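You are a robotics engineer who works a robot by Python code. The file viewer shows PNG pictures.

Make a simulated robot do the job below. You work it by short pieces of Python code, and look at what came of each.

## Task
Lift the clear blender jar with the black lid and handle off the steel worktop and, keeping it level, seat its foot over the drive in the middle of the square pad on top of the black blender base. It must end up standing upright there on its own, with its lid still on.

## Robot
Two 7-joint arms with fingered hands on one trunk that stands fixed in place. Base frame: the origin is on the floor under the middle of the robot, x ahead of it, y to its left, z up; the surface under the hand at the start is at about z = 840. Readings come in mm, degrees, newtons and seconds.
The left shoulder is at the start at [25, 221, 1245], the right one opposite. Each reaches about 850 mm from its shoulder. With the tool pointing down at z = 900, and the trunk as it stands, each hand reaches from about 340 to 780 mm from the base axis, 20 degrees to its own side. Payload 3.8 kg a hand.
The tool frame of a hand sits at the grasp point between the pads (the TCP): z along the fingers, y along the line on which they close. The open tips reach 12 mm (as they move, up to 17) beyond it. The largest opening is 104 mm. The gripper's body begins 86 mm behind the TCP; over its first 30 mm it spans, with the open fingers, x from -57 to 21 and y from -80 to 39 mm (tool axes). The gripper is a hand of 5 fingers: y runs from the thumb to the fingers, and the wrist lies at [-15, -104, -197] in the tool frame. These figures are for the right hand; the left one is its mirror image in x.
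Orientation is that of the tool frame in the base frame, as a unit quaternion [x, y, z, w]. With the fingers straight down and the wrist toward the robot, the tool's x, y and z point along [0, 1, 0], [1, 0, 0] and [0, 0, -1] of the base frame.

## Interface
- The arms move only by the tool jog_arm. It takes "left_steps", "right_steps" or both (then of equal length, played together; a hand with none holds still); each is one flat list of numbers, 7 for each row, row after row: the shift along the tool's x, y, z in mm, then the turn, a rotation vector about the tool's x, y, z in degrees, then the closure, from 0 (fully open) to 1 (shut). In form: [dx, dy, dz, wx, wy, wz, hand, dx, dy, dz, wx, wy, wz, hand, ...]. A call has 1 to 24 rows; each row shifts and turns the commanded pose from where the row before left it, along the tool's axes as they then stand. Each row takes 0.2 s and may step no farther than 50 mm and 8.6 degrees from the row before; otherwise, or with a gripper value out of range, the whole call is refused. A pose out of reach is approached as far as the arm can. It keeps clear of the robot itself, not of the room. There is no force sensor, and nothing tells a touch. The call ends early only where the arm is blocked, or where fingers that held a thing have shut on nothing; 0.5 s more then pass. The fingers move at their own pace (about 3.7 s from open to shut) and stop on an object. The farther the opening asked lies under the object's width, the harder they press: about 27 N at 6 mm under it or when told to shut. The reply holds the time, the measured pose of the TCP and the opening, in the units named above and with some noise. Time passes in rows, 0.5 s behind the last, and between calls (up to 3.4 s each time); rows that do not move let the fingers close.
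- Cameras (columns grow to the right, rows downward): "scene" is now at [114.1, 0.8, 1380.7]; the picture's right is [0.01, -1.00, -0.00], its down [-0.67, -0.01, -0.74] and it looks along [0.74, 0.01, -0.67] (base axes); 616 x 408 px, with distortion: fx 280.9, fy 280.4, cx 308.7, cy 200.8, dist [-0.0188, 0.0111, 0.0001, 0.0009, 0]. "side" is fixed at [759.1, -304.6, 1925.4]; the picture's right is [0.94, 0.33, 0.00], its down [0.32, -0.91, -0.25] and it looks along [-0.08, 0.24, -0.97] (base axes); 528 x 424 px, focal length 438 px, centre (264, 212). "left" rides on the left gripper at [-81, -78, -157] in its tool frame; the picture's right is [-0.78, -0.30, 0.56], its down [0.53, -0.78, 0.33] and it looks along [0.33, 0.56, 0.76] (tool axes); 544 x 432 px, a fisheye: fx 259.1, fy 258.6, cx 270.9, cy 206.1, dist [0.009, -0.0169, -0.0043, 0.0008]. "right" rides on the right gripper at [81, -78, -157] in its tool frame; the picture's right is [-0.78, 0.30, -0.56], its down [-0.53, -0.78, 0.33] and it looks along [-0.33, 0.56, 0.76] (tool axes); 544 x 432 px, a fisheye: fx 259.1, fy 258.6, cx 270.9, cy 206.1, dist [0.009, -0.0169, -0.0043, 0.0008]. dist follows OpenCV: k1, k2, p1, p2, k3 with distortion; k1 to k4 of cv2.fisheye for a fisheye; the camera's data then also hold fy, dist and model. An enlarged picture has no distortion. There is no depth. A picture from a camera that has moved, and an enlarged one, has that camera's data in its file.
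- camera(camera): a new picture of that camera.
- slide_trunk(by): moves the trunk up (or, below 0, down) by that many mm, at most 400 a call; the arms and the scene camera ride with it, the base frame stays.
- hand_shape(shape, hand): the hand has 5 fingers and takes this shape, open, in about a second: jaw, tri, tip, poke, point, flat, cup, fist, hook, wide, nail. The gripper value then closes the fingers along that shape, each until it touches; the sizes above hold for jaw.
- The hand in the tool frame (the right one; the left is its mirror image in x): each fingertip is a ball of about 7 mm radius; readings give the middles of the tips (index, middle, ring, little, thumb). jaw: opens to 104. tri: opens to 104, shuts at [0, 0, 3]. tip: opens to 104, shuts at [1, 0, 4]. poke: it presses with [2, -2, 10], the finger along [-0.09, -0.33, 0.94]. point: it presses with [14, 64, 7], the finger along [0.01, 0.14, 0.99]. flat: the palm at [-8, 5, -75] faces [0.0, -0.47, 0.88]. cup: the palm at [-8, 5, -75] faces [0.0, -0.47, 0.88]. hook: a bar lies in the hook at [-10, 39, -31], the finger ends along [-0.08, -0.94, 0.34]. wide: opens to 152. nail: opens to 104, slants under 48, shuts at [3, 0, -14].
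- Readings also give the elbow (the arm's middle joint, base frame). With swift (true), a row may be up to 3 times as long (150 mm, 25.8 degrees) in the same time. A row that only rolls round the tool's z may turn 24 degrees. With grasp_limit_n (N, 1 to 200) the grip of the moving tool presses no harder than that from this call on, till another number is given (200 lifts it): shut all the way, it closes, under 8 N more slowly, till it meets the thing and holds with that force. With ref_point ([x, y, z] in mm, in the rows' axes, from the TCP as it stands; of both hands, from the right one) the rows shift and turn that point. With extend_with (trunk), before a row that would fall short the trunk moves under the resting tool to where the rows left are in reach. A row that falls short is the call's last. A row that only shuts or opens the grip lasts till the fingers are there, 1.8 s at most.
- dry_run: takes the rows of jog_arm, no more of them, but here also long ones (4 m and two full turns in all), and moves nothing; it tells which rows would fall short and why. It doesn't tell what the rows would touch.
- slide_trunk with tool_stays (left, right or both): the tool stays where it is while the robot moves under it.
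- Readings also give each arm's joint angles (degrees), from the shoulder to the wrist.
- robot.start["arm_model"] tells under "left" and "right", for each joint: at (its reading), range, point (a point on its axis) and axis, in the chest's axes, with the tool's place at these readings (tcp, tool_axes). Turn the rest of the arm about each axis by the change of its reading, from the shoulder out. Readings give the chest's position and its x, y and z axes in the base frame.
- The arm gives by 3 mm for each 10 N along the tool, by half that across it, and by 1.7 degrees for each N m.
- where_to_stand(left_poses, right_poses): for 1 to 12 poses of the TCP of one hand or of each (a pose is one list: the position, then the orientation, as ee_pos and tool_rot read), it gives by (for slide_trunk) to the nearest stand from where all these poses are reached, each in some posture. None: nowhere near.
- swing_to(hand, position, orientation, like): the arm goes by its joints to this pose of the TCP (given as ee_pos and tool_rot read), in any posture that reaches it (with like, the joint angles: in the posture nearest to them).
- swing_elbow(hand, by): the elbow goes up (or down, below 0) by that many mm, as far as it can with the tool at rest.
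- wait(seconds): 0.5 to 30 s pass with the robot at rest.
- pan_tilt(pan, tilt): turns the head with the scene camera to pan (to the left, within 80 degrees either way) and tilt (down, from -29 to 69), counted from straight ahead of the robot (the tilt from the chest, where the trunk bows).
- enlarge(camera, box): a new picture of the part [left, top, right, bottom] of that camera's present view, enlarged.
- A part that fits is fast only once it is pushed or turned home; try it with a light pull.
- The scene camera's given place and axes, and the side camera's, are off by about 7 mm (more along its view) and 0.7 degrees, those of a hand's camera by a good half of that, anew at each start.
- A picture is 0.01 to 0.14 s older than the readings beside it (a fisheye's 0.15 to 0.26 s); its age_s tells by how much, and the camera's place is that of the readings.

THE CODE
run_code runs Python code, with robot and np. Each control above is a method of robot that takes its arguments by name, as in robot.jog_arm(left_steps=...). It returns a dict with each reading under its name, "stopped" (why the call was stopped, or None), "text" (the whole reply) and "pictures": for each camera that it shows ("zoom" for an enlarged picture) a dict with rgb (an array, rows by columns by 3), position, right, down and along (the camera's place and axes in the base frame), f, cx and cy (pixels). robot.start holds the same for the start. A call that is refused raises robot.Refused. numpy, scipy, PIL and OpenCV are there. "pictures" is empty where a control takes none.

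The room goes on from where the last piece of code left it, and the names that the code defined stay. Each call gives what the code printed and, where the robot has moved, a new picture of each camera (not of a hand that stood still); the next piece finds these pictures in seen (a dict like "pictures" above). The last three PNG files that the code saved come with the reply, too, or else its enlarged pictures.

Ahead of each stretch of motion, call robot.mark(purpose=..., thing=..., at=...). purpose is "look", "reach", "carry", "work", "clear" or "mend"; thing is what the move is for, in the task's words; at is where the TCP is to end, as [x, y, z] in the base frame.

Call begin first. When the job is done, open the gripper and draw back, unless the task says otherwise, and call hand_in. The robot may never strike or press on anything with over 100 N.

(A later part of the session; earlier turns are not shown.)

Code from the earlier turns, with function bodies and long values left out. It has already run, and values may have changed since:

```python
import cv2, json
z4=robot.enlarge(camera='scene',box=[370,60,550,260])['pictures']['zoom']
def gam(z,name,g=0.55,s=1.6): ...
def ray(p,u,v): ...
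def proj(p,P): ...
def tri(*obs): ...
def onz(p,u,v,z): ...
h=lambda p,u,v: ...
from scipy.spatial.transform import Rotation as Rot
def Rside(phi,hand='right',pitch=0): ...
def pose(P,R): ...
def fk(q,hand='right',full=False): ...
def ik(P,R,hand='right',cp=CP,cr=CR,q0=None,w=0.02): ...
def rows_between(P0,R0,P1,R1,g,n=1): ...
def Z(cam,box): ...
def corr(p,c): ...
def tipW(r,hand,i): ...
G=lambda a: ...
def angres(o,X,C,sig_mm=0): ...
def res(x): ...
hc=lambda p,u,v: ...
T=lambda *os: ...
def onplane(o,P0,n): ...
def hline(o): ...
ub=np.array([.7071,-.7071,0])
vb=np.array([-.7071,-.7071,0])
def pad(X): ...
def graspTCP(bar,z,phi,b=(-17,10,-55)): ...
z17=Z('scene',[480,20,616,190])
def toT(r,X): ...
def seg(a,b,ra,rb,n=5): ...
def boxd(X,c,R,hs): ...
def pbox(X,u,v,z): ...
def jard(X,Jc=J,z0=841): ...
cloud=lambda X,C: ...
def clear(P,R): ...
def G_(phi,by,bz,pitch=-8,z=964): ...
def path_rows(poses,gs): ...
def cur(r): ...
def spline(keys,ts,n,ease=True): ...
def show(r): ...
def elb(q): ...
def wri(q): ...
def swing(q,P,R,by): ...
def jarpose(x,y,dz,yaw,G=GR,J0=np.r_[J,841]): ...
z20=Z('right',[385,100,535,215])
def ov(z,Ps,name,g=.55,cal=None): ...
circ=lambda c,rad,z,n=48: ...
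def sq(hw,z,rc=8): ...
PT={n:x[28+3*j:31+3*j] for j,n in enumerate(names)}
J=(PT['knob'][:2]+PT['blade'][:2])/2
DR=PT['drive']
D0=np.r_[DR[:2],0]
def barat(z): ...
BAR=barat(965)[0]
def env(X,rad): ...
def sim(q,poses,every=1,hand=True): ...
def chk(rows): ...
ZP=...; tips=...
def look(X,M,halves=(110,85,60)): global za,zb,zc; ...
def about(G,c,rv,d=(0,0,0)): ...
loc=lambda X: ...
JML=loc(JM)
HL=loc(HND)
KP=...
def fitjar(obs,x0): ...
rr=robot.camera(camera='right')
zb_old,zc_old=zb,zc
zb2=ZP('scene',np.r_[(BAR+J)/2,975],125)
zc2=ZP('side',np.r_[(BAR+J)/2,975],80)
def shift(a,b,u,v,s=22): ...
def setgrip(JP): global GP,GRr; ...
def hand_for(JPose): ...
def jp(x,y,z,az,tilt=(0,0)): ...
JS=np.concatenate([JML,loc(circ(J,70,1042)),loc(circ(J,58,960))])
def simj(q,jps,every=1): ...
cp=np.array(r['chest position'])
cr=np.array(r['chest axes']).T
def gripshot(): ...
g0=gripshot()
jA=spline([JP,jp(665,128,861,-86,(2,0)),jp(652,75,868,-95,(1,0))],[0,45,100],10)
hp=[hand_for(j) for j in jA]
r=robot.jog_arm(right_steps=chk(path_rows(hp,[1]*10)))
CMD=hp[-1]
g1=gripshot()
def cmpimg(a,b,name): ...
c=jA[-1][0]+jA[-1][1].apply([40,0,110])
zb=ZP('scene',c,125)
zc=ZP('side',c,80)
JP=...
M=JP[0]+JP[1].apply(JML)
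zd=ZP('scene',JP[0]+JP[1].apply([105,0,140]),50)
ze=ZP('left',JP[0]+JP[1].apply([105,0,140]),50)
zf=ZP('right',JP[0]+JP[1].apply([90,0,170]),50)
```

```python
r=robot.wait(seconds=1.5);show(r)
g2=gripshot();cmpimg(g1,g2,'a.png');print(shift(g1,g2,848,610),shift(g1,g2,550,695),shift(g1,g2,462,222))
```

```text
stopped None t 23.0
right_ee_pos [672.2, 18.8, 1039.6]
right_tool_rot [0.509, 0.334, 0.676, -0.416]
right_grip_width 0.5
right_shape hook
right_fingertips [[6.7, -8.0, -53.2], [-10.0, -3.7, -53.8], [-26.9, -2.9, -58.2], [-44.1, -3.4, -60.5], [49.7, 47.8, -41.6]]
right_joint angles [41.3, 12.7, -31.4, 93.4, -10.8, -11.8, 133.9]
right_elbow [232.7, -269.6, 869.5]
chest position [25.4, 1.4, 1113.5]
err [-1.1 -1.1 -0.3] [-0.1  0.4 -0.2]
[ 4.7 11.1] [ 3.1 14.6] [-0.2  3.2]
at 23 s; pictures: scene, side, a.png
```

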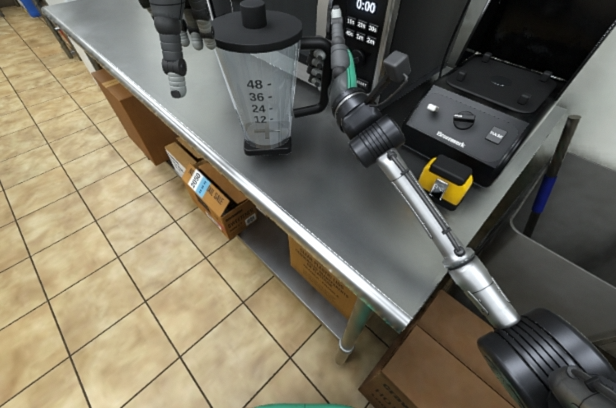

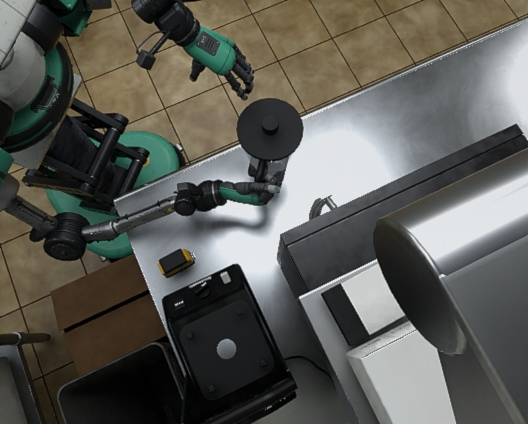

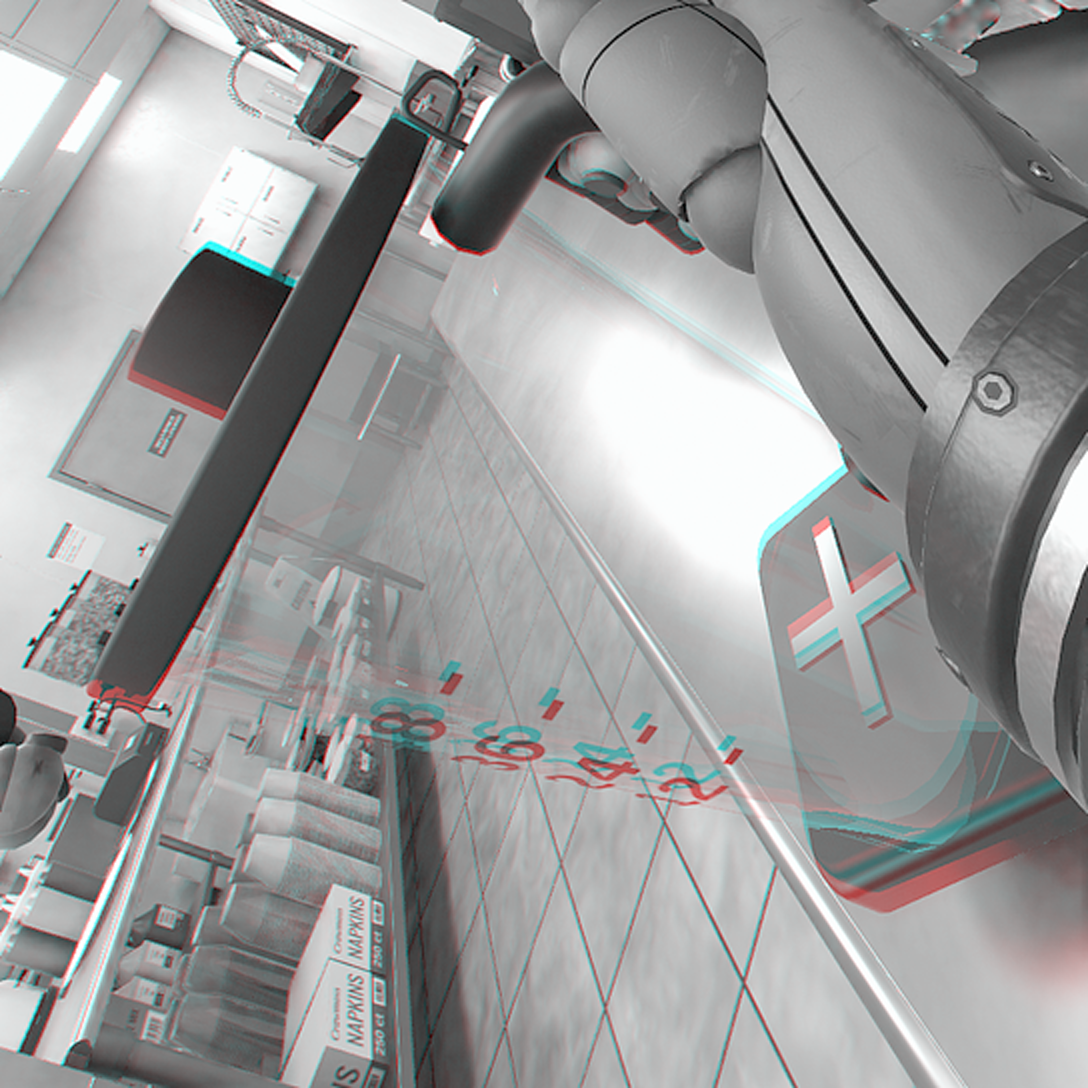

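```python
zb3=ZP('scene',c,125);zc3=ZP('side',c,80)
obs=[('knob',zc,554,151,1),('knob',zb,424,12,.7),('blade',zb,496,641,1),('blade',g1,848,610,1),('bot',zb,627,557,1),('top',zb,655,212,1),('top',g1,462,222,1),('FRb',zb,611,752,.7),('FLb',zb,388,757,.7),('FRb',zc,408,492,.7)]
new={id(zb):zb3,id(zc):zc3,id(g1):g2}
JP=fitjar([(k,new[id(z)],*(np.array([u,v])+shift(z,new[id(z)],u,v,30 if k=='knob' else 12)),w) for k,z,u,v,w in obs],JP)
setgrip(JP)
PADZ=963.5
hov=D0-8*ub
keys=[JP,jp(624,25,915,-92,(2,0)),jp(606,-55,965,-104,(2,-.5)),jp(596,-150,995,-118,(1.8,-1)),jp(612,-262,1002,-133,(1.4,-1.4)),jp(655,-334,1000,-139,(1,-1)),jp(hov[0],hov[1],994,-141,(0,0))]
ts=np.r_[0,np.cumsum([np.linalg.norm(a[0]-b[0]) for a,b in zip(keys[:-1],keys[1:])])]
jB=spline(keys,ts,22)
q=simj(np.array(r['right_joint angles']),jB+[jp(*DR[:2],PADZ,-139)]);print(elb(q))
hp=[hand_for(j) for j in jB];rows=chk(path_rows(hp,[1]*22))
print(robot.dry_run(right_steps=rows)['text'])
print([pad(hp[-1][0]+hp[-1][1].apply(p)) for p in [(11,30,-33),(-9,33,-29),(-29,30,-33),(-48,22,-44),(50,48,-42)]])
print('wingR top',[pad(onplane(o,D0+96*vb,vb)) for o in [(z17,603,792),(z17,680,665),(z17,755,540),(z4,757,512),(z4,830,395),(z4,890,297)]])
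```

```text
foot [631.8  75.1 868.4] tilt xy deg [ 0.7 -0.5] handle az -84.5 res [0.9 0.7 1.8 1.4 2.8 0.8 1.7 0.2 2.  1. ]
corner z [np.float64(868.5), np.float64(869.3), np.float64(867.5), np.float64(868.4)]
[632.  75. 868.] [ 41.  13. -31.  93. -11. -11. 134.] 0.0 arm [34, 58, 110] hand [47, 64, 94, 55, 72, 156] jar [109, 129, 145, 205, 24, 7]
[631.  70. 874.] [ 41.  13. -31.  94. -11. -12. 134.] 0.0 arm [37, 60, 110] hand [49, 61, 93, 56, 78, 157] jar [106, 126, 141, 201, 29, 9]
[629.  58. 886.] [ 41.  15. -30.  97. -10. -16. 134.] 0.0 arm [45, 65, 111] hand [53, 54, 93, 61, 93, 160] jar [102, 121, 130, 191, 42, 16]
[626.  39. 904.] [ 41.  17. -29. 102.  -9. -21. 134.] 0.0 arm [57, 76, 115] hand [64, 44, 95, 71, 112, 169] jar [97, 114, 113, 178, 59, 23]
[623.  19. 919.] [ 40.  18. -27. 106.  -9. -26. 134.] 0.0 arm [67, 83, 120] hand [83, 34, 88, 82, 129, 181] jar [94, 111, 100, 164, 74, 34]
[618.  -2. 934.] [ 39.  20. -25. 110. -10. -30. 134.] 0.0 arm [78, 90, 127] hand [106, 33, 85, 95, 144, 188] jar [94, 99, 91, 153, 89, 49]
[613. -23. 948.] [ 38.  21. -23. 114. -10. -34. 134.] 0.0 arm [89, 100, 135] hand [129, 38, 90, 108, 157, 191] jar [99, 88, 87, 144, 103, 68]
[608. -45. 961.] [ 37.  22. -20. 118. -11. -38. 134.] 0.0 arm [100, 109, 140] hand [152, 52, 98, 118, 170, 198] jar [106, 76, 84, 131, 115, 90]
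[604. -68. 971.] [ 36.  23. -18. 121. -11. -41. 134.] 0.0 arm [110, 119, 143] hand [177, 71, 106, 127, 180, 207] jar [114, 67, 61, 116, 126, 114]
[601. -93. 980.] [ 35.  25. -15. 124. -12. -45. 133.] 0.0 arm [121, 128, 147] hand [202, 91, 114, 135, 189, 218] jar [121, 62, 41, 104, 135, 139]
[ 598. -117.  988.] [ 34.  26. -12. 126. -12. -47. 133.] 0.0 arm [131, 137, 150] hand [228, 114, 121, 142, 197, 226] jar [133, 62, 32, 95, 143, 164]
[ 596. -143.  994.] [ 32.  27. -10. 128. -13. -50. 133.] 0.0 arm [139, 144, 151] hand [253, 138, 126, 148, 203, 235] jar [148, 64, 29, 90, 149, 180]
[ 597. -168.  997.] [ 31.  27.  -7. 129. -14. -51. 133.] 0.0 arm [146, 149, 151] hand [277, 160, 128, 150, 206, 245] jar [163, 66, 31, 87, 152, 198]
[ 599. -194.  999.] [ 30.  28.  -5. 129. -15. -52. 133.] 0.0 arm [152, 153, 149] hand [301, 182, 130, 152, 208, 255] jar [177, 72, 33, 87, 154, 220]
[ 603. -220. 1001.] [ 30.  28.  -2. 128. -17. -53. 134.] 0.0 arm [157, 155, 146] hand [325, 203, 127, 153, 210, 265] jar [192, 81, 35, 89, 156, 243]
[ 608. -245. 1002.] [ 30.  29.  -0. 127. -18. -53. 134.] 0.0 arm [161, 156, 141] hand [347, 221, 123, 154, 211, 277] jar [208, 93, 36, 90, 157, 267]
[ 614. -269. 1002.] [ 30.  29.   2. 126. -18. -53. 134.] 0.0 arm [165, 156, 135] hand [366, 236, 120, 154, 212, 290] jar [223, 106, 36, 95, 157, 290]
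[ 625. -292. 1002.] [ 31.  30.   3. 123. -19. -52. 134.] 0.0 arm [167, 155, 127] hand [380, 247, 114, 153, 212, 303] jar [236, 114, 36, 104, 157, 315]
[ 640. -315. 1001.] [ 32.  30.   4. 118. -19. -50. 135.] 0.0 arm [167, 154, 116] hand [383, 254, 108, 152, 211, 317] jar [248, 119, 35, 117, 156, 341]
[ 656. -335. 1000.] [ 34.  30.   4. 114. -20. -47. 135.] 0.0 arm [167, 152, 107] hand [385, 259, 100, 151, 209, 331] jar [260, 122, 34, 134, 155, 366]
[ 673. -355.  998.] [ 36.  31.   4. 109. -22. -44. 136.] 0.0 arm [163, 149, 98] hand [388, 262, 92, 147, 205, 347] jar [271, 123, 32, 152, 153, 389]
[ 685. -367.  995.] [ 38.  30.   4. 106. -23. -42. 137.] 0.0 arm [160, 146, 91] hand [389, 262, 87, 145, 201, 358] jar [279, 122, 30, 166, 151, 405]
[ 690. -372.  994.] [ 38.  30.   4. 104. -24. -41. 137.] 0.0 arm [158, 144, 88] hand [389, 262, 85, 144, 199, 363] jar [281, 121, 30, 171, 151, 411]
[ 696. -378.  964.] [ 35.  30.   5. 101. -25. -34. 140.] 0.0 arm [152, 125, 67] hand [395, 260, 59, 122, 169, 387] jar [278, 113, 0, 168, 120, 422]
[ 196.  -365.9  888.8]
max step 28.7 3.8
every row is in reach
right fingertips at the last pose, as now bent (base frame): [[614.0, -435.0, 1158.0], [619.0, -440.0, 1141.0], [619.0, -441.0, 1124.0], [621.0, -440.0, 1107.0], [622.0, -488.0, 1205.0]]
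[array([  23.1,  106.2, 1169.9]), array([  31.6,  101.2, 1151.8]), array([  30.8,   98.9, 1131.4]), array([  21.8,   99.3, 1109.8]), array([  24.8,  131. , 1206.1])]
wingR top [array([  7.6,  96. , 964.8]), array([  19.5,   96. , 1034.4]), array([  26.4,   96. , 1096.4]), array([ 19.4,  96. , 955.9]), array([  43.6,   96. , 1027.2]), array([  55.4,   96. , 1084. ])]
at 23 s; pictures: scene, side, 148_zoom.png, 150_zoom.png
```

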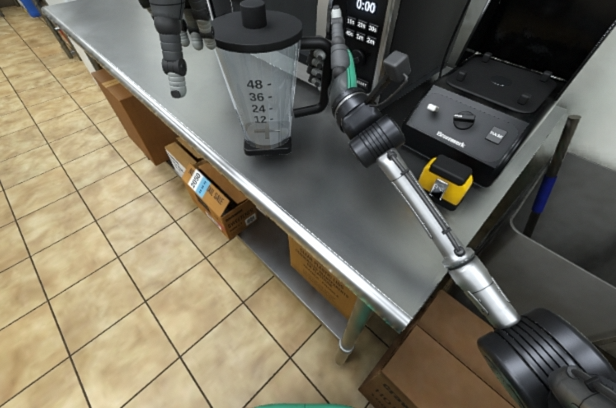

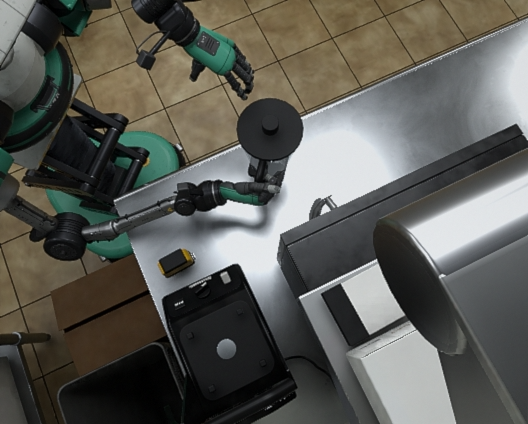

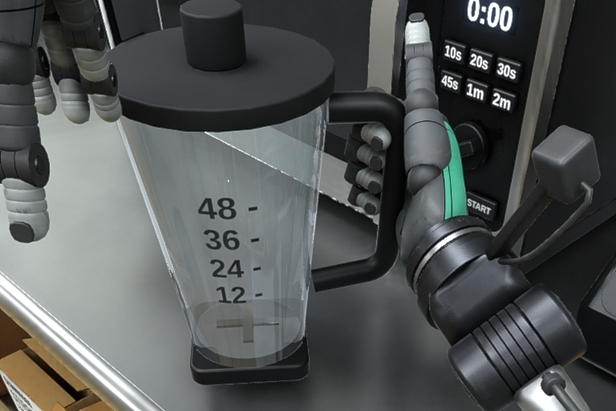

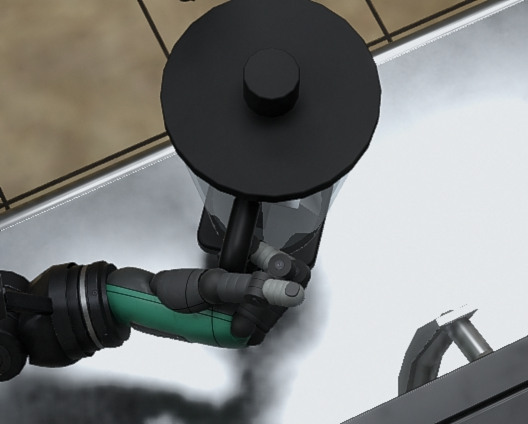

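```python
hov=D0-10*ub
keys=[JP,jp(628,28,908,-92,(1.5,0)),jp(606,-55,965,-104,(1.5,-.5)),jp(596,-150,995,-118,(1.3,-.8)),jp(612,-262,1002,-133,(1,-1)),jp(655,-334,999,-139,(.7,-.7)),jp(hov[0],hov[1],991,-141,(0,0))]
ts=np.r_[0,np.cumsum([np.linalg.norm(a[0]-b[0]) for a,b in zip(keys[:-1],keys[1:])])]
jB=spline(keys,ts,22);hp=[hand_for(j) for j in jB]
robot.mark(purpose='carry',thing='blender jar',at=[float(a) for a in hand_for(jp(*DR[:2],PADZ,-138))[0]])
r=robot.jog_arm(right_steps=chk(path_rows(hp,[1]*22)));CMD=hp[-1];show(r)
g3=gripshot()
M=jB[-1][0]+jB[-1][1].apply(JML);c=jB[-1][0]+jB[-1][1].apply([30,0,80])
PADP=np.array([PT[k] for k in ['drive','A','B','C','D','pulse']])
zb=ZP('scene',c-[0,0,50],95);zc=ZP('side',c,90);ov(g3,np.r_[M,PADP],'a.png');ov(zb,np.r_[M,tips(r),PADP],'b.png');ov(zc,np.r_[M,tips(r),PADP],'c.png')
```

```text
max step 28.5 3.7
stopped None t 28.1
right_ee_pos [665.3, -433.1, 1160.8]
right_tool_rot [0.61, 0.063, 0.789, -0.045]
right_grip_width 0.4
right_shape hook
right_fingertips [[7.0, -10.9, -60.5], [-10.0, -3.7, -53.8], [-26.9, -2.9, -58.2], [-43.4, -5.3, -62.3], [49.7, 47.8, -41.6]]
right_joint angles [37.2, 29.5, 4.4, 105.3, -22.9, -41.2, 136.1]
right_elbow [206.0, -369.3, 894.0]
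chest position [26.1, 0.1, 1113.8]
err [-0.8  0.2 -2.7] [0.1 0.7 0.3]
at 28 s; pictures: scene, right, side, a.png, b.png, c.png
```

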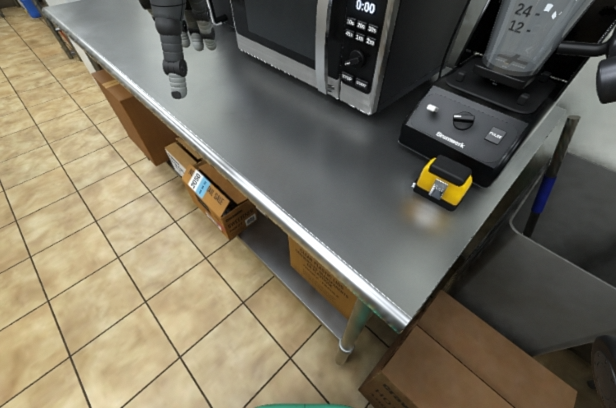

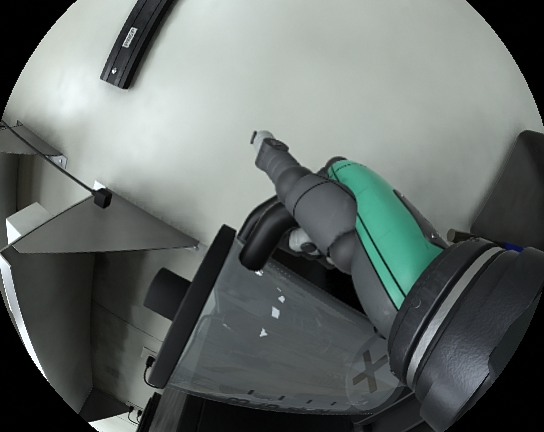

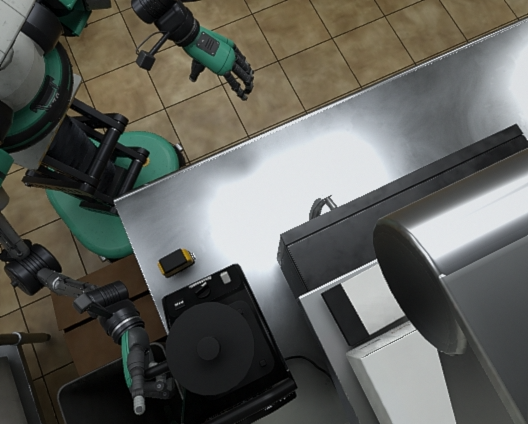

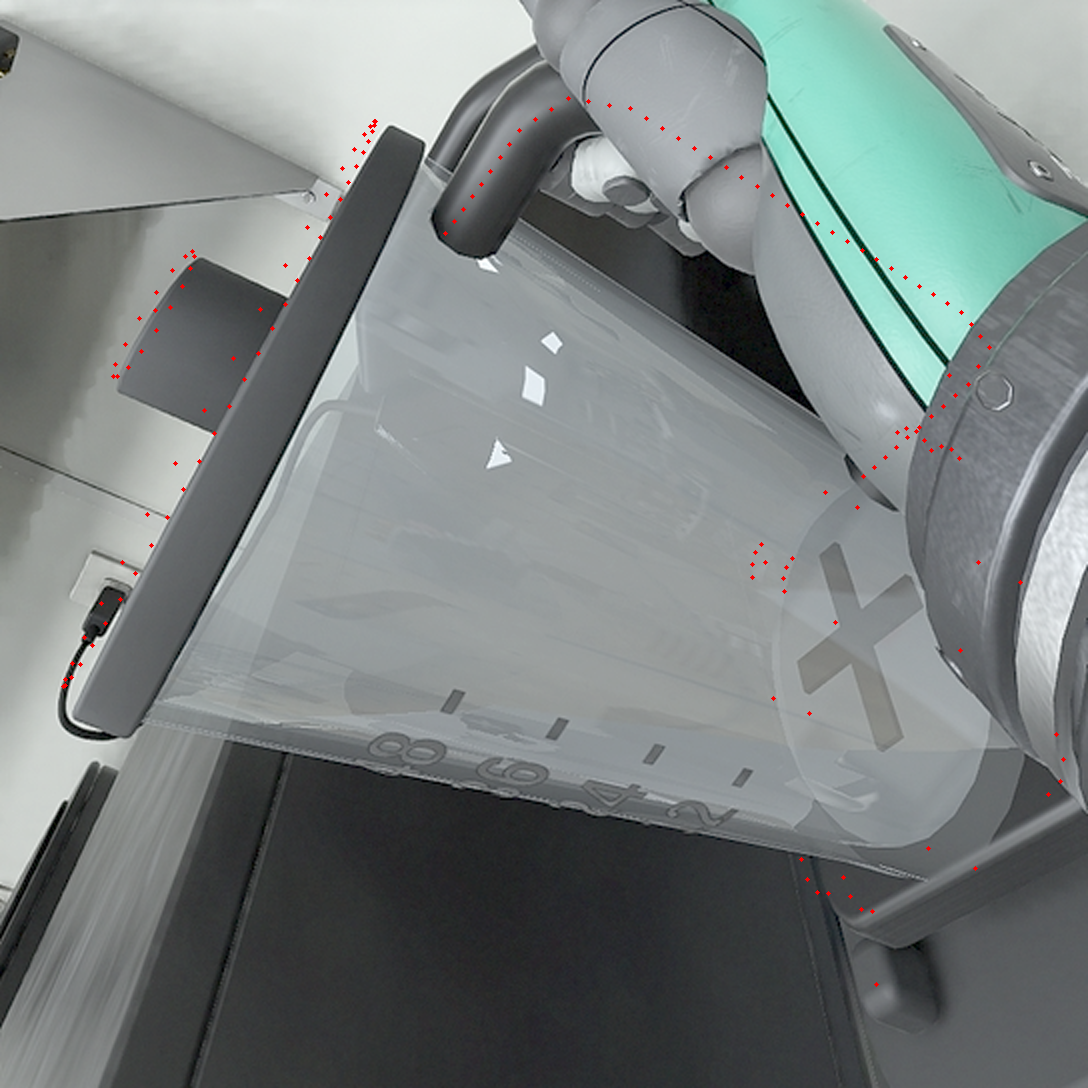

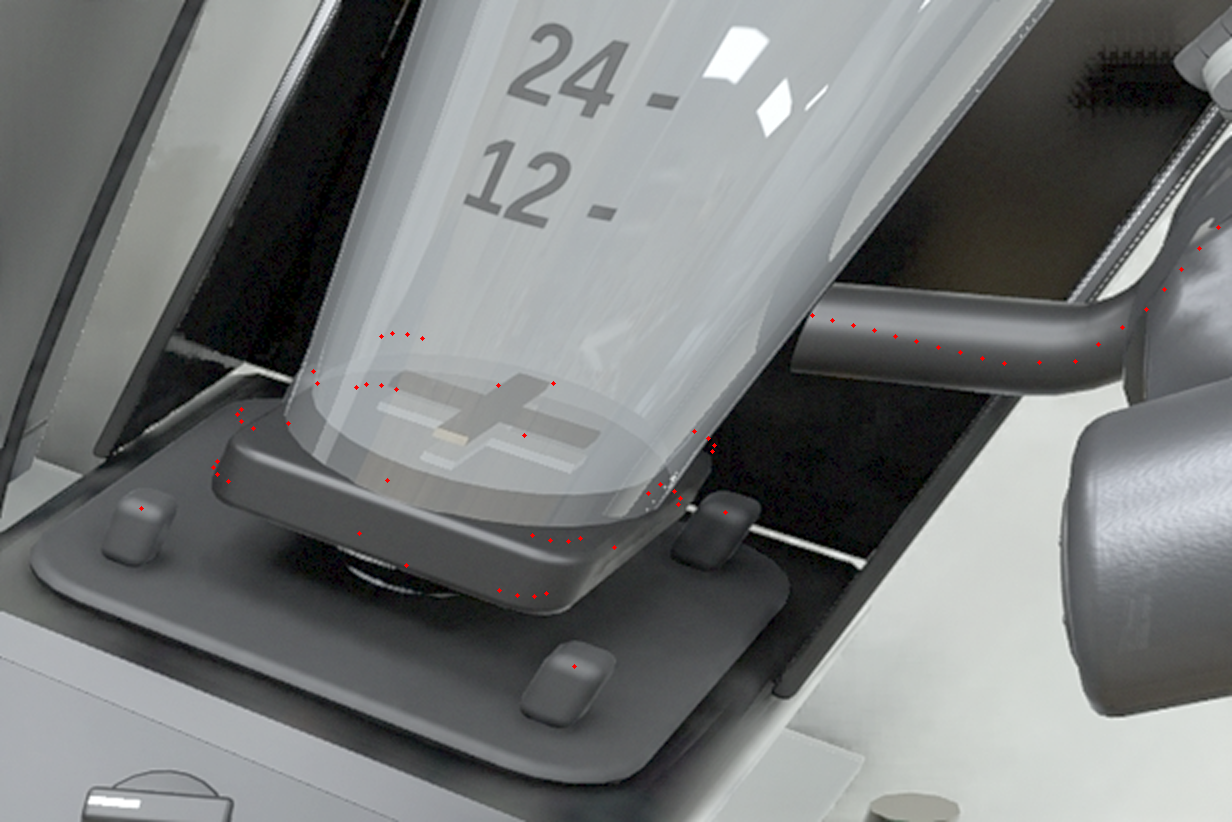

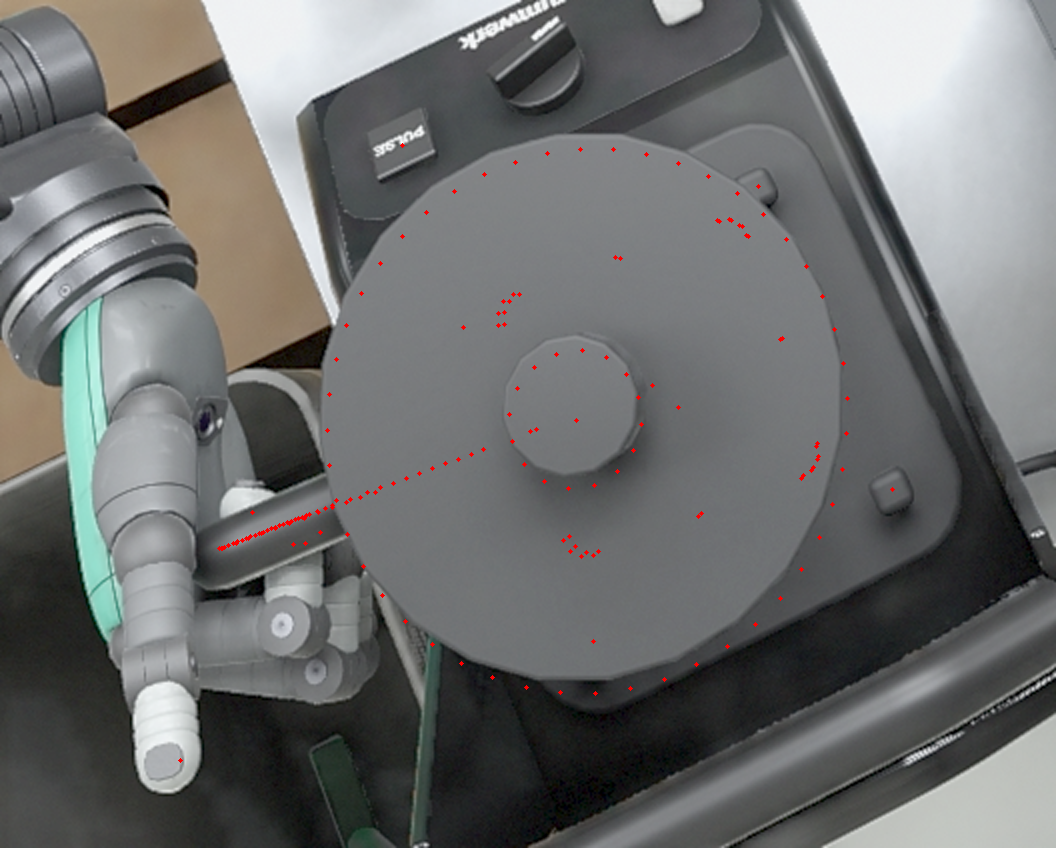

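```python
so=lambda u,v:(u-7,v+10)
JP=fitjar([('knob',zc,572,405,1.5),('blade',zb,*so(490,409),1),('blade',g3,860,645,1),('bot',zb,*so(813,328),.7),('top',g3,463,231,1),('FRb',zb,*so(558,612),.7),('FLb',zb,*so(214,495),.7),('FLb',g3,905,945,.5),('top',zc,352,500,.5)],jB[-1])
print('foot pad',pad(JP[0]),'knob',pad(JP[0]+JP[1].apply(KP['knob'])))
print(toT(r,JP[0]+JP[1].apply(HL[::4])))
setgrip(JP)
Ph,Rh=cur(r)
for nm,o,xx in [('iPIP',(281,625),20),('mPIP',(316,671),0)]:
    X=onplane((zc,*o),Ph+Rh.apply([xx,0,0]),Rh.apply([1,0,0]));print(nm,toT(r,X),pad(X))
# right wing edge from side + scene planes
def plane2(z,a,b):
    o,d1=ray(*hc(z,*a));_,d2=ray(*hc(z,*b));nn=np.cross(d1,d2);return o,nn/np.linalg.norm(nn)
PLw=[plane2(zc,(434,650),(420,840)),plane2(zb,so(787,692),so(1080,298)),plane2(z20,(800,945),(1070,475))]
for z in (960,1060,1100,1140):
    A=np.array([nn[:2] for o,nn in PLw]);b=np.array([nn@o-nn[2]*z for o,nn in PLw]);s=np.linalg.lstsq(A,b,rcond=None)[0];print(pad(np.r_[s,z]),A@s-b)
for az in (-135,-138):
    H=hand_for(jp(*DR[:2],PADZ,az))
    print(az,[pad(H[0]+H[1].apply(p)) for p in [(-9,33,-29),(-29,30,-33),(-9,48,-34),(-29,44,-38),(-9,26,-20),(-29,22,-24),(-9,13,-29)]])
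```

```text
foot [ 681.5 -368.4  986.4] tilt xy deg [ 1.1 -0. ] handle az -136.7 res [0.7 1.9 0.8 1.8 0.3 1.3 1.2 1.3 2.7]
corner z [np.float64(987.6), np.float64(986.4), np.float64(986.4), np.float64(985.2)]
foot pad [-17.    3.7 986.4] knob [ -13.6    0.4 1225.6]
[[  18.2  -23.3  -20.3]
 [  20.4  -14.   -33.7]
 [  22.6   -4.6  -47.1]
 [  16.6    2.7  -60.3]
 [   1.5    3.3  -66.5]
 [ -14.2    1.9  -70. ]
 [ -30.     0.5  -73.5]
 [ -45.8   -0.8  -77. ]
 [ -61.6   -2.2  -80.5]
 [ -77.3   -3.6  -84. ]
 [ -92.8  -10.   -79.6]
 [ -98.8  -20.7  -65.6]
 [-102.9  -30.5  -52.1]]
iPIP [ 20.   14.3 -37.1] [   4.1  102.  1171.6]
mPIP [ -0.   26.2 -32.9] [  19.7  102.3 1153.8]
[  8.8  95.7 960. ] [-0.5 -1.2  1.6]
[  42.3   94.3 1060. ] [-0.6 -1.4  2. ]
[  55.7   93.7 1100. ] [-0.6 -1.5  2.1]
[  69.1   93.2 1140. ] [-0.7 -1.6  2.2]
-135 [array([  47.2,   98.4, 1125.2]), array([  46.6,   95.9, 1104.8]), array([  56.7,  111. , 1124.6]), array([  55.3,  107.9, 1104.1]), array([  46.4,   87.3, 1127.4]), array([  45. ,   84.1, 1106.9]), array([  30.9,   86.9, 1124.2])]
-138 [array([  42. ,  100.8, 1125.2]), array([  41.5,   98.2, 1104.8]), array([  50.9,  113.8, 1124.6]), array([  49.6,  110.6, 1104.1]), array([  41.7,   89.6, 1127.4]), array([  40.5,   86.4, 1106.9]), array([  26.3,   88.4, 1124.2])]
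at 28 s; pictures: none, as the robot has not moved
```

```python
AZ=-137
p1=D0-4*ub+1*vb
jC=spline([JP,jp(p1[0],p1[1],982,AZ,(.3,0)),jp(*DR[:2],974,AZ),jp(*DR[:2],961.5,AZ)],[0,13,23,38],9)
hp=[hand_for(j) for j in jC]
robot.mark(purpose='carry',thing='blender jar',at=[float(a) for a in hp[-1][0]])
r=robot.jog_arm(right_steps=chk(path_rows(hp,[1]*9)));CMD=hp[-1];show(r)
g4=gripshot()
JT=jp(*DR[:2],PADZ,AZ);M=JT[0]+JT[1].apply(JML);c=JT[0]+JT[1].apply([30,0,80])
zb=ZP('scene',c-[0,0,40],95);zc=ZP('side',c,90);ov(g4,np.r_[M,PADP],'a.png');ov(zb,np.r_[M,tips(r),PADP],'b.png');ov(zc,np.r_[M,tips(r),PADP],'c.png')
```

```text
max step 5.2 0.4
stopped None t 30.1
right_ee_pos [676.6, -443.4, 1137.0]
right_tool_rot [0.599, 0.06, 0.797, -0.042]
right_grip_width 0.4
right_shape hook
right_fingertips [[7.0, -10.9, -60.5], [-10.0, -3.7, -53.8], [-26.9, -2.9, -58.2], [-43.4, -5.3, -62.3], [49.7, 47.8, -41.6]]
right_joint angles [36.3, 26.9, 5.4, 100.8, -28.8, -35.4, 140.5]
right_elbow [200.5, -353.2, 886.0]
chest position [24.7, -0.0, 1114.2]
err [-0.2 -0.9 -1.3] [0.3 0.3 0.2]
at 30 s; pictures: scene, right, side, a.png, b.png, c.png
```

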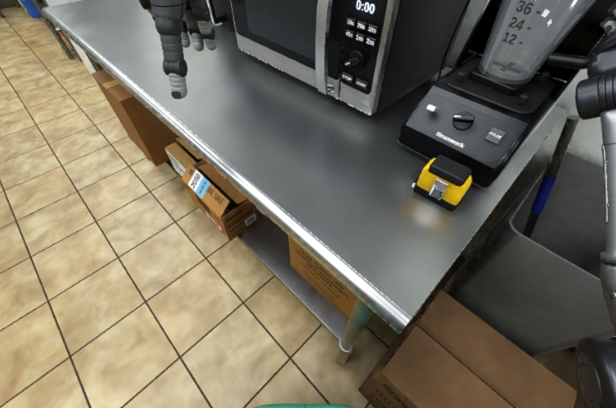

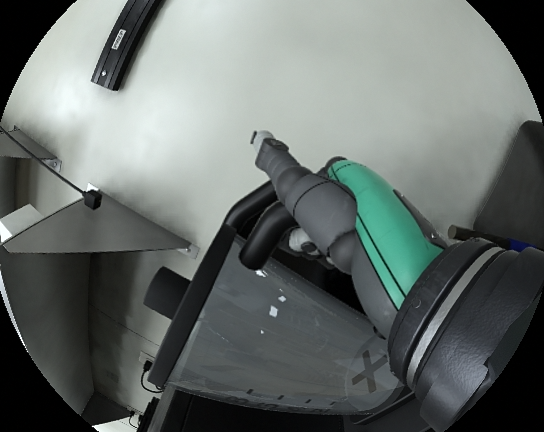

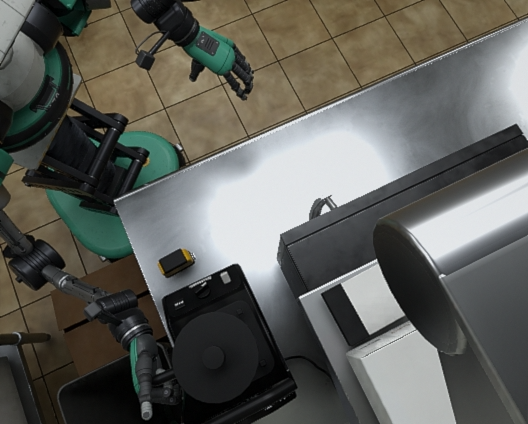

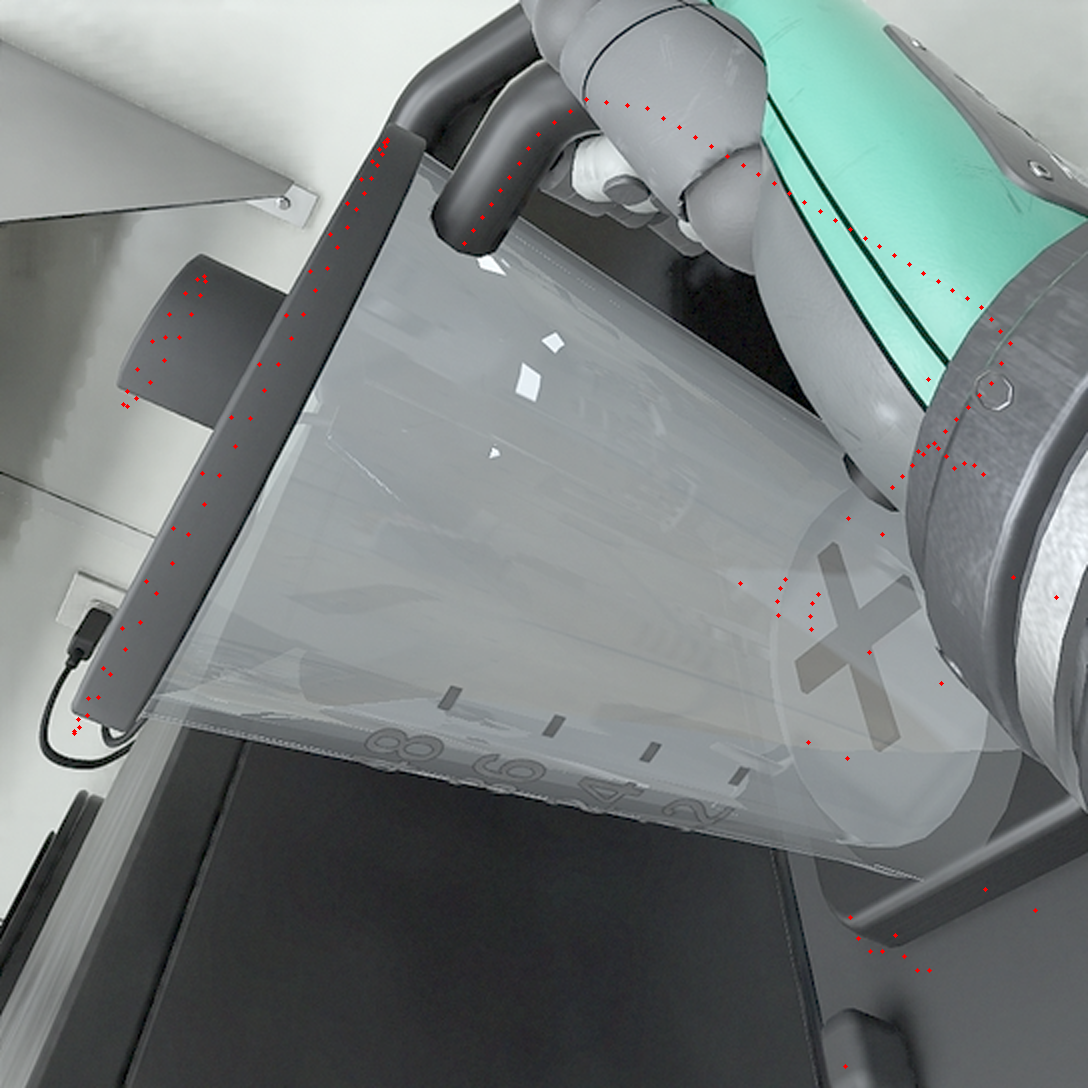

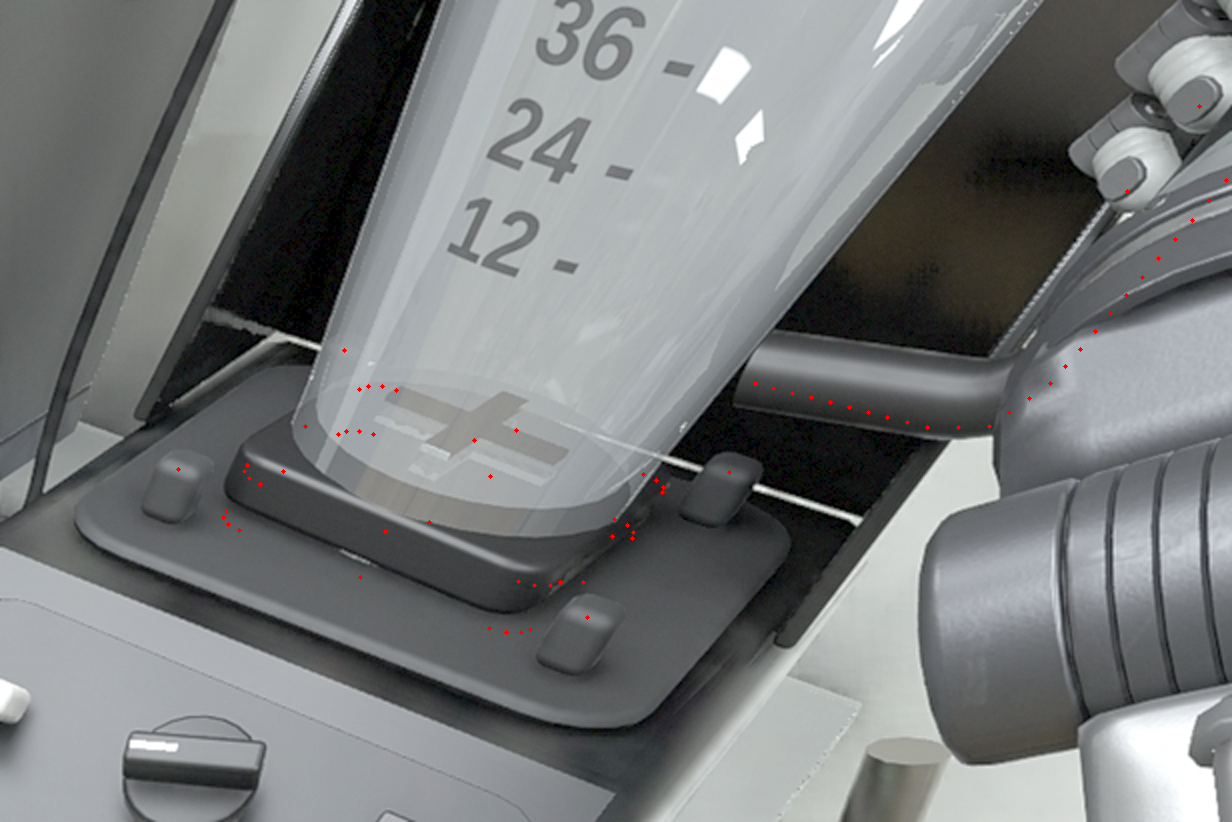

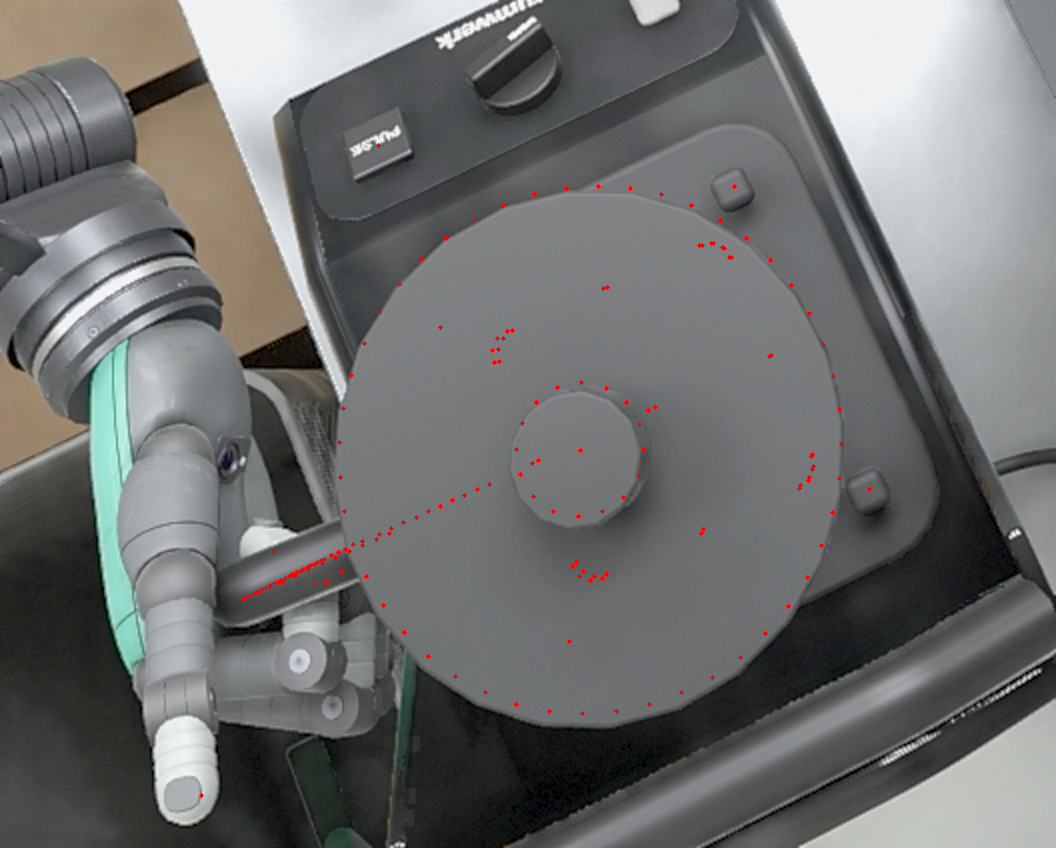

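```python
JP=fitjar([('knob',zc,576,459,1.5),('blade',zb,*so(476,423),1),('blade',g4,857,645,1),('bot',zb,*so(755,368),.7),('top',g4,463,228,1),('FRb',zb,*so(515,610),.7),('FLb',zb,*so(228,497),.7),('FLb',g4,898,945,.5),('top',zc,362,547,.5)],JT)
print('foot pad',pad(JP[0]),'knob',pad(JP[0]+JP[1].apply(KP['knob'])))
ze=ZP('scene',DR+[0,0,10],55);zl=ZP('left',DR+[0,0,10],40)
ov(ze,PADP,'a.png',g=.45);ov(zl,PADP,'b.png',g=.45);cmpimg(g3,g4,'c.png')
```

```text
foot [ 697.9 -377.5  965.4] tilt xy deg [-0.5 -0.8] handle az -137.7 res [1.  1.6 0.5 1.7 1.2 0.9 0.7 1.2 3.1]
corner z [np.float64(964.9), np.float64(966.2), np.float64(964.5), np.float64(965.9)]
foot pad [  1.1  -1.5 965.4] knob [   2.     2.2 1204.7]
at 30 s; pictures: a.png, b.png, c.png
```

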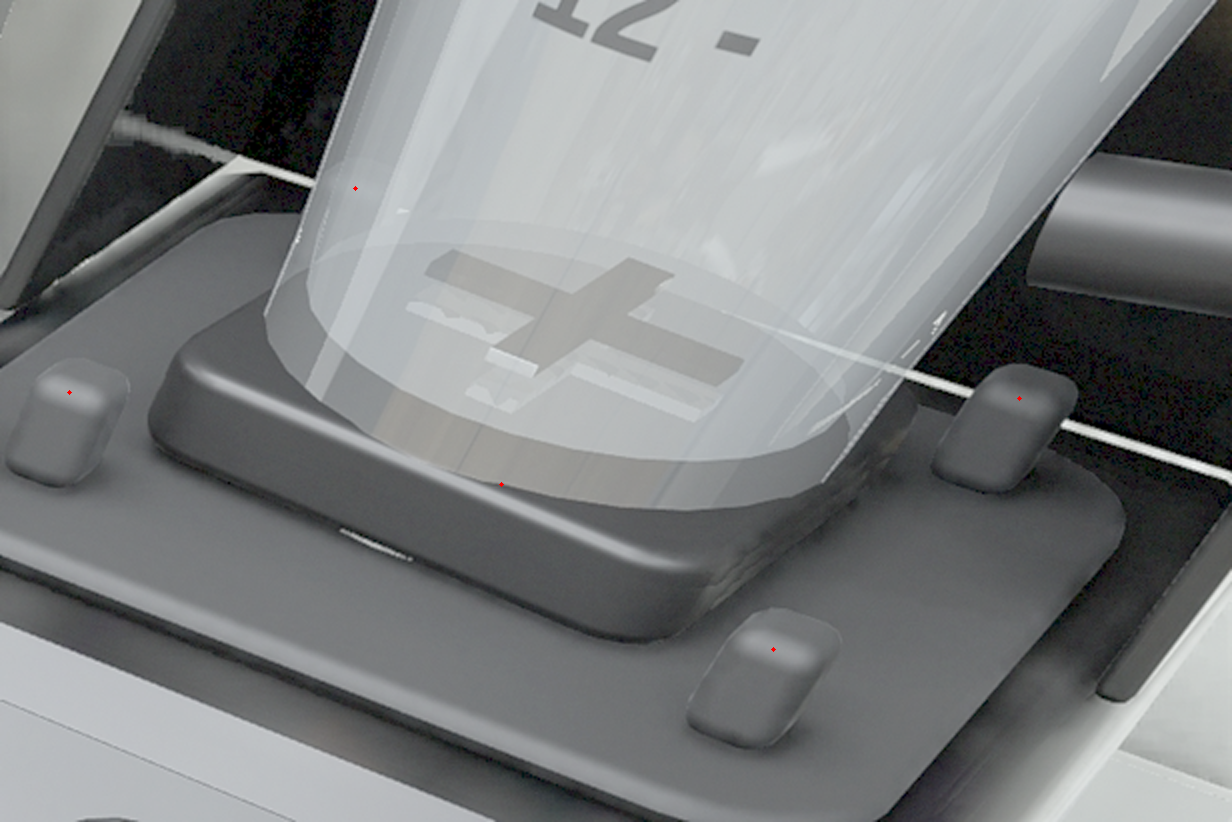

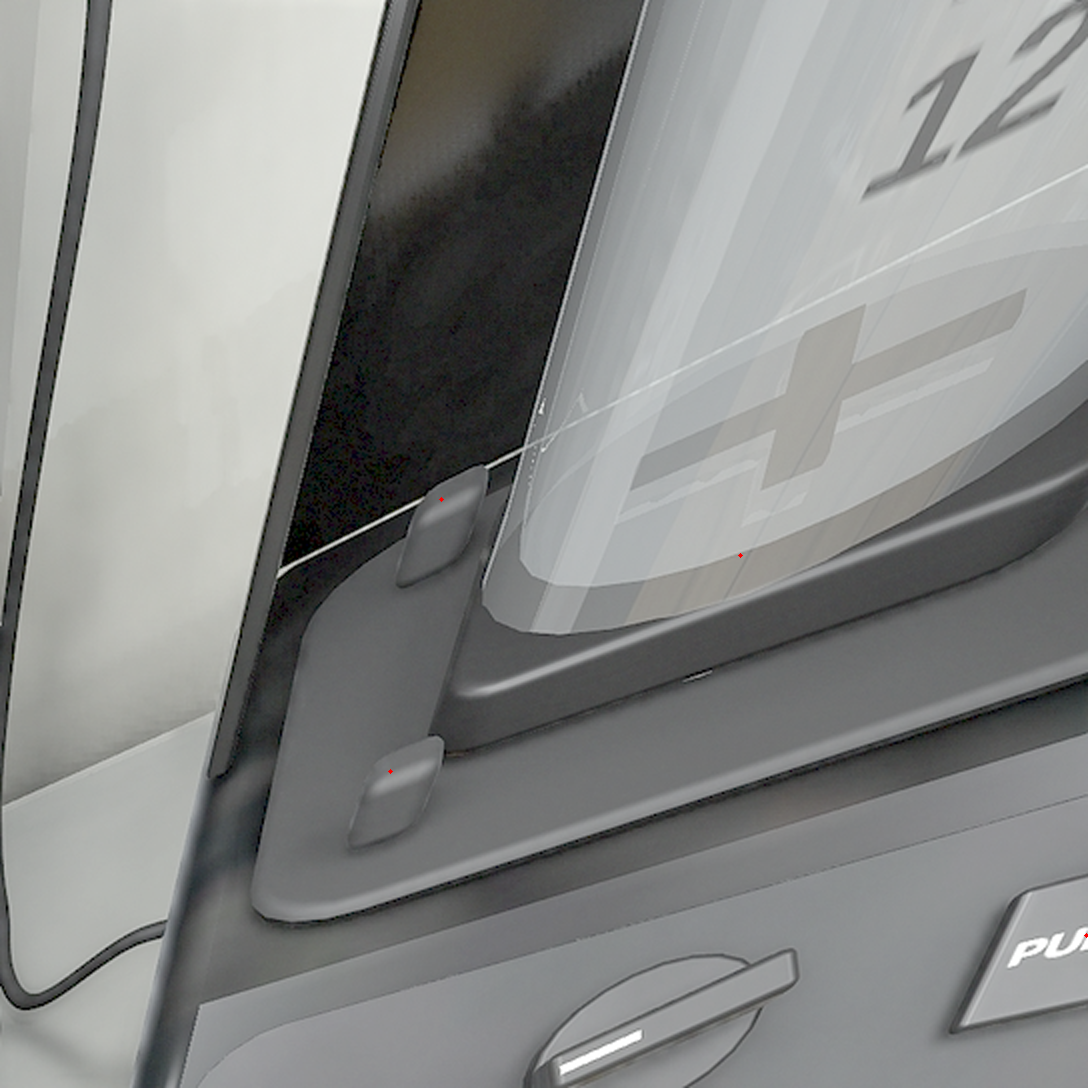

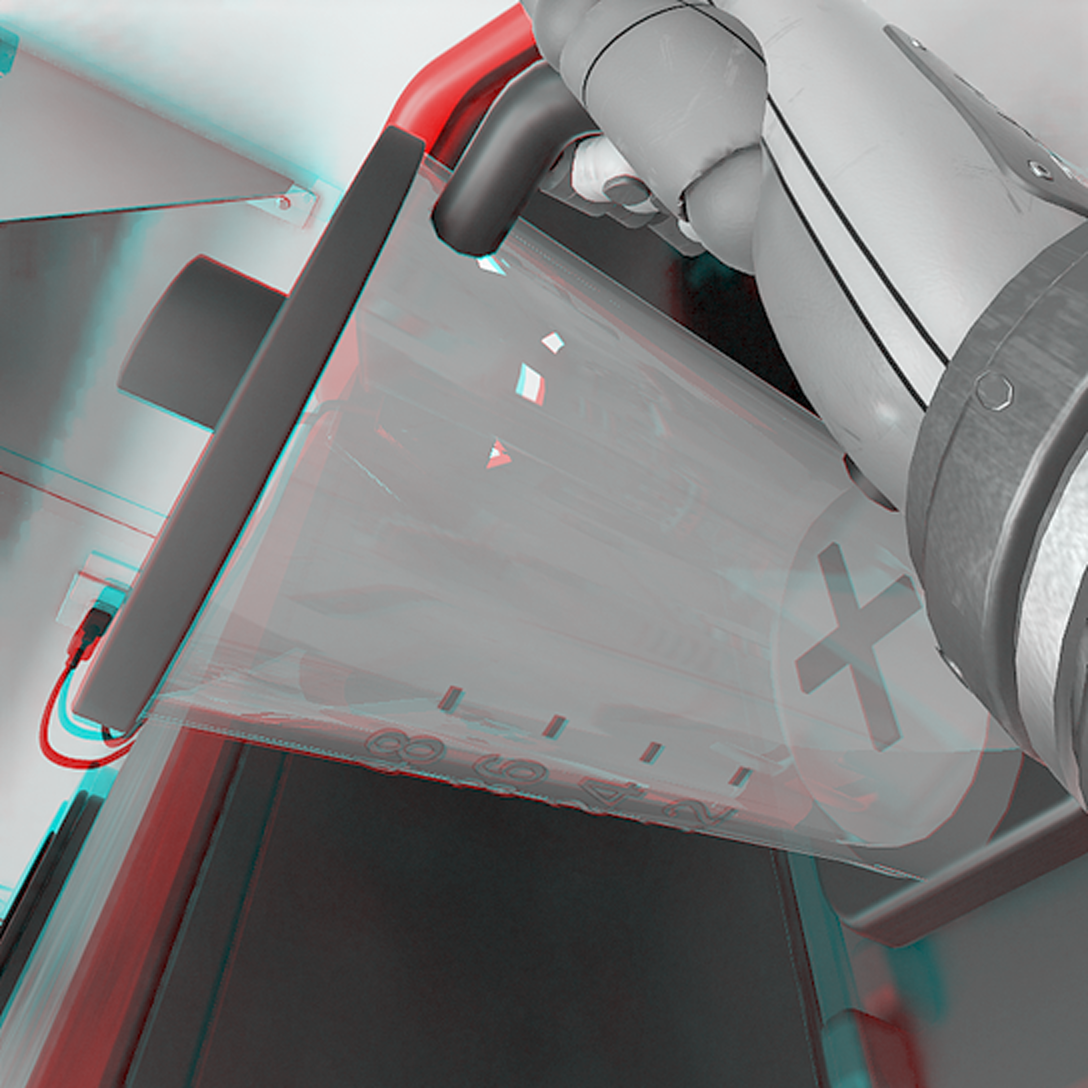

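```python
END=CMD[0]+110*vb-95*ub+[0,0,-5]
robot.mark(purpose='clear',thing='blender jar',at=[float(a) for a in END])
off=lambda v,dz,u=0:(CMD[0]+v*vb+u*ub+[0,0,dz],CMD[1])
hp=[CMD,off(0,-1.5),off(0,-3),off(0.5,-4.5),off(0.5,-4.5)]
rows=path_rows(hp,[1,.66,.66,.66]);rows[-7:-1]=[0]*6
r=robot.jog_arm(right_steps=rows);CMD=hp[-1];show(r)
g5=gripshot()
zb=ZP('scene',c-[0,0,40],95);zc=ZP('side',c,90);ov(g5,np.r_[M,PADP],'a.png');ov(zb,np.r_[M,tips(r),PADP],'b.png');ov(zc,np.r_[M,tips(r),PADP],'c.png')
```

```text
stopped None t 31.4
right_ee_pos [675.3, -443.1, 1132.4]
right_tool_rot [0.599, 0.064, 0.797, -0.04]
right_grip_width 13.5
right_shape hook
right_fingertips [[8.3, 8.9, -39.0], [-9.9, 8.7, -34.9], [-27.2, 5.6, -41.1], [-44.3, 2.0, -51.0], [49.7, 47.8, -41.6]]
right_joint angles [35.7, 26.5, 5.8, 100.5, -29.9, -34.0, 140.9]
right_elbow [200.4, -353.9, 884.3]
chest position [24.4, 0.3, 1114.1]
err [-1.2 -0.2 -1.4] [-0.2  0.3  0.3]
at 31 s; pictures: scene, right, side, a.png, b.png, c.png
```

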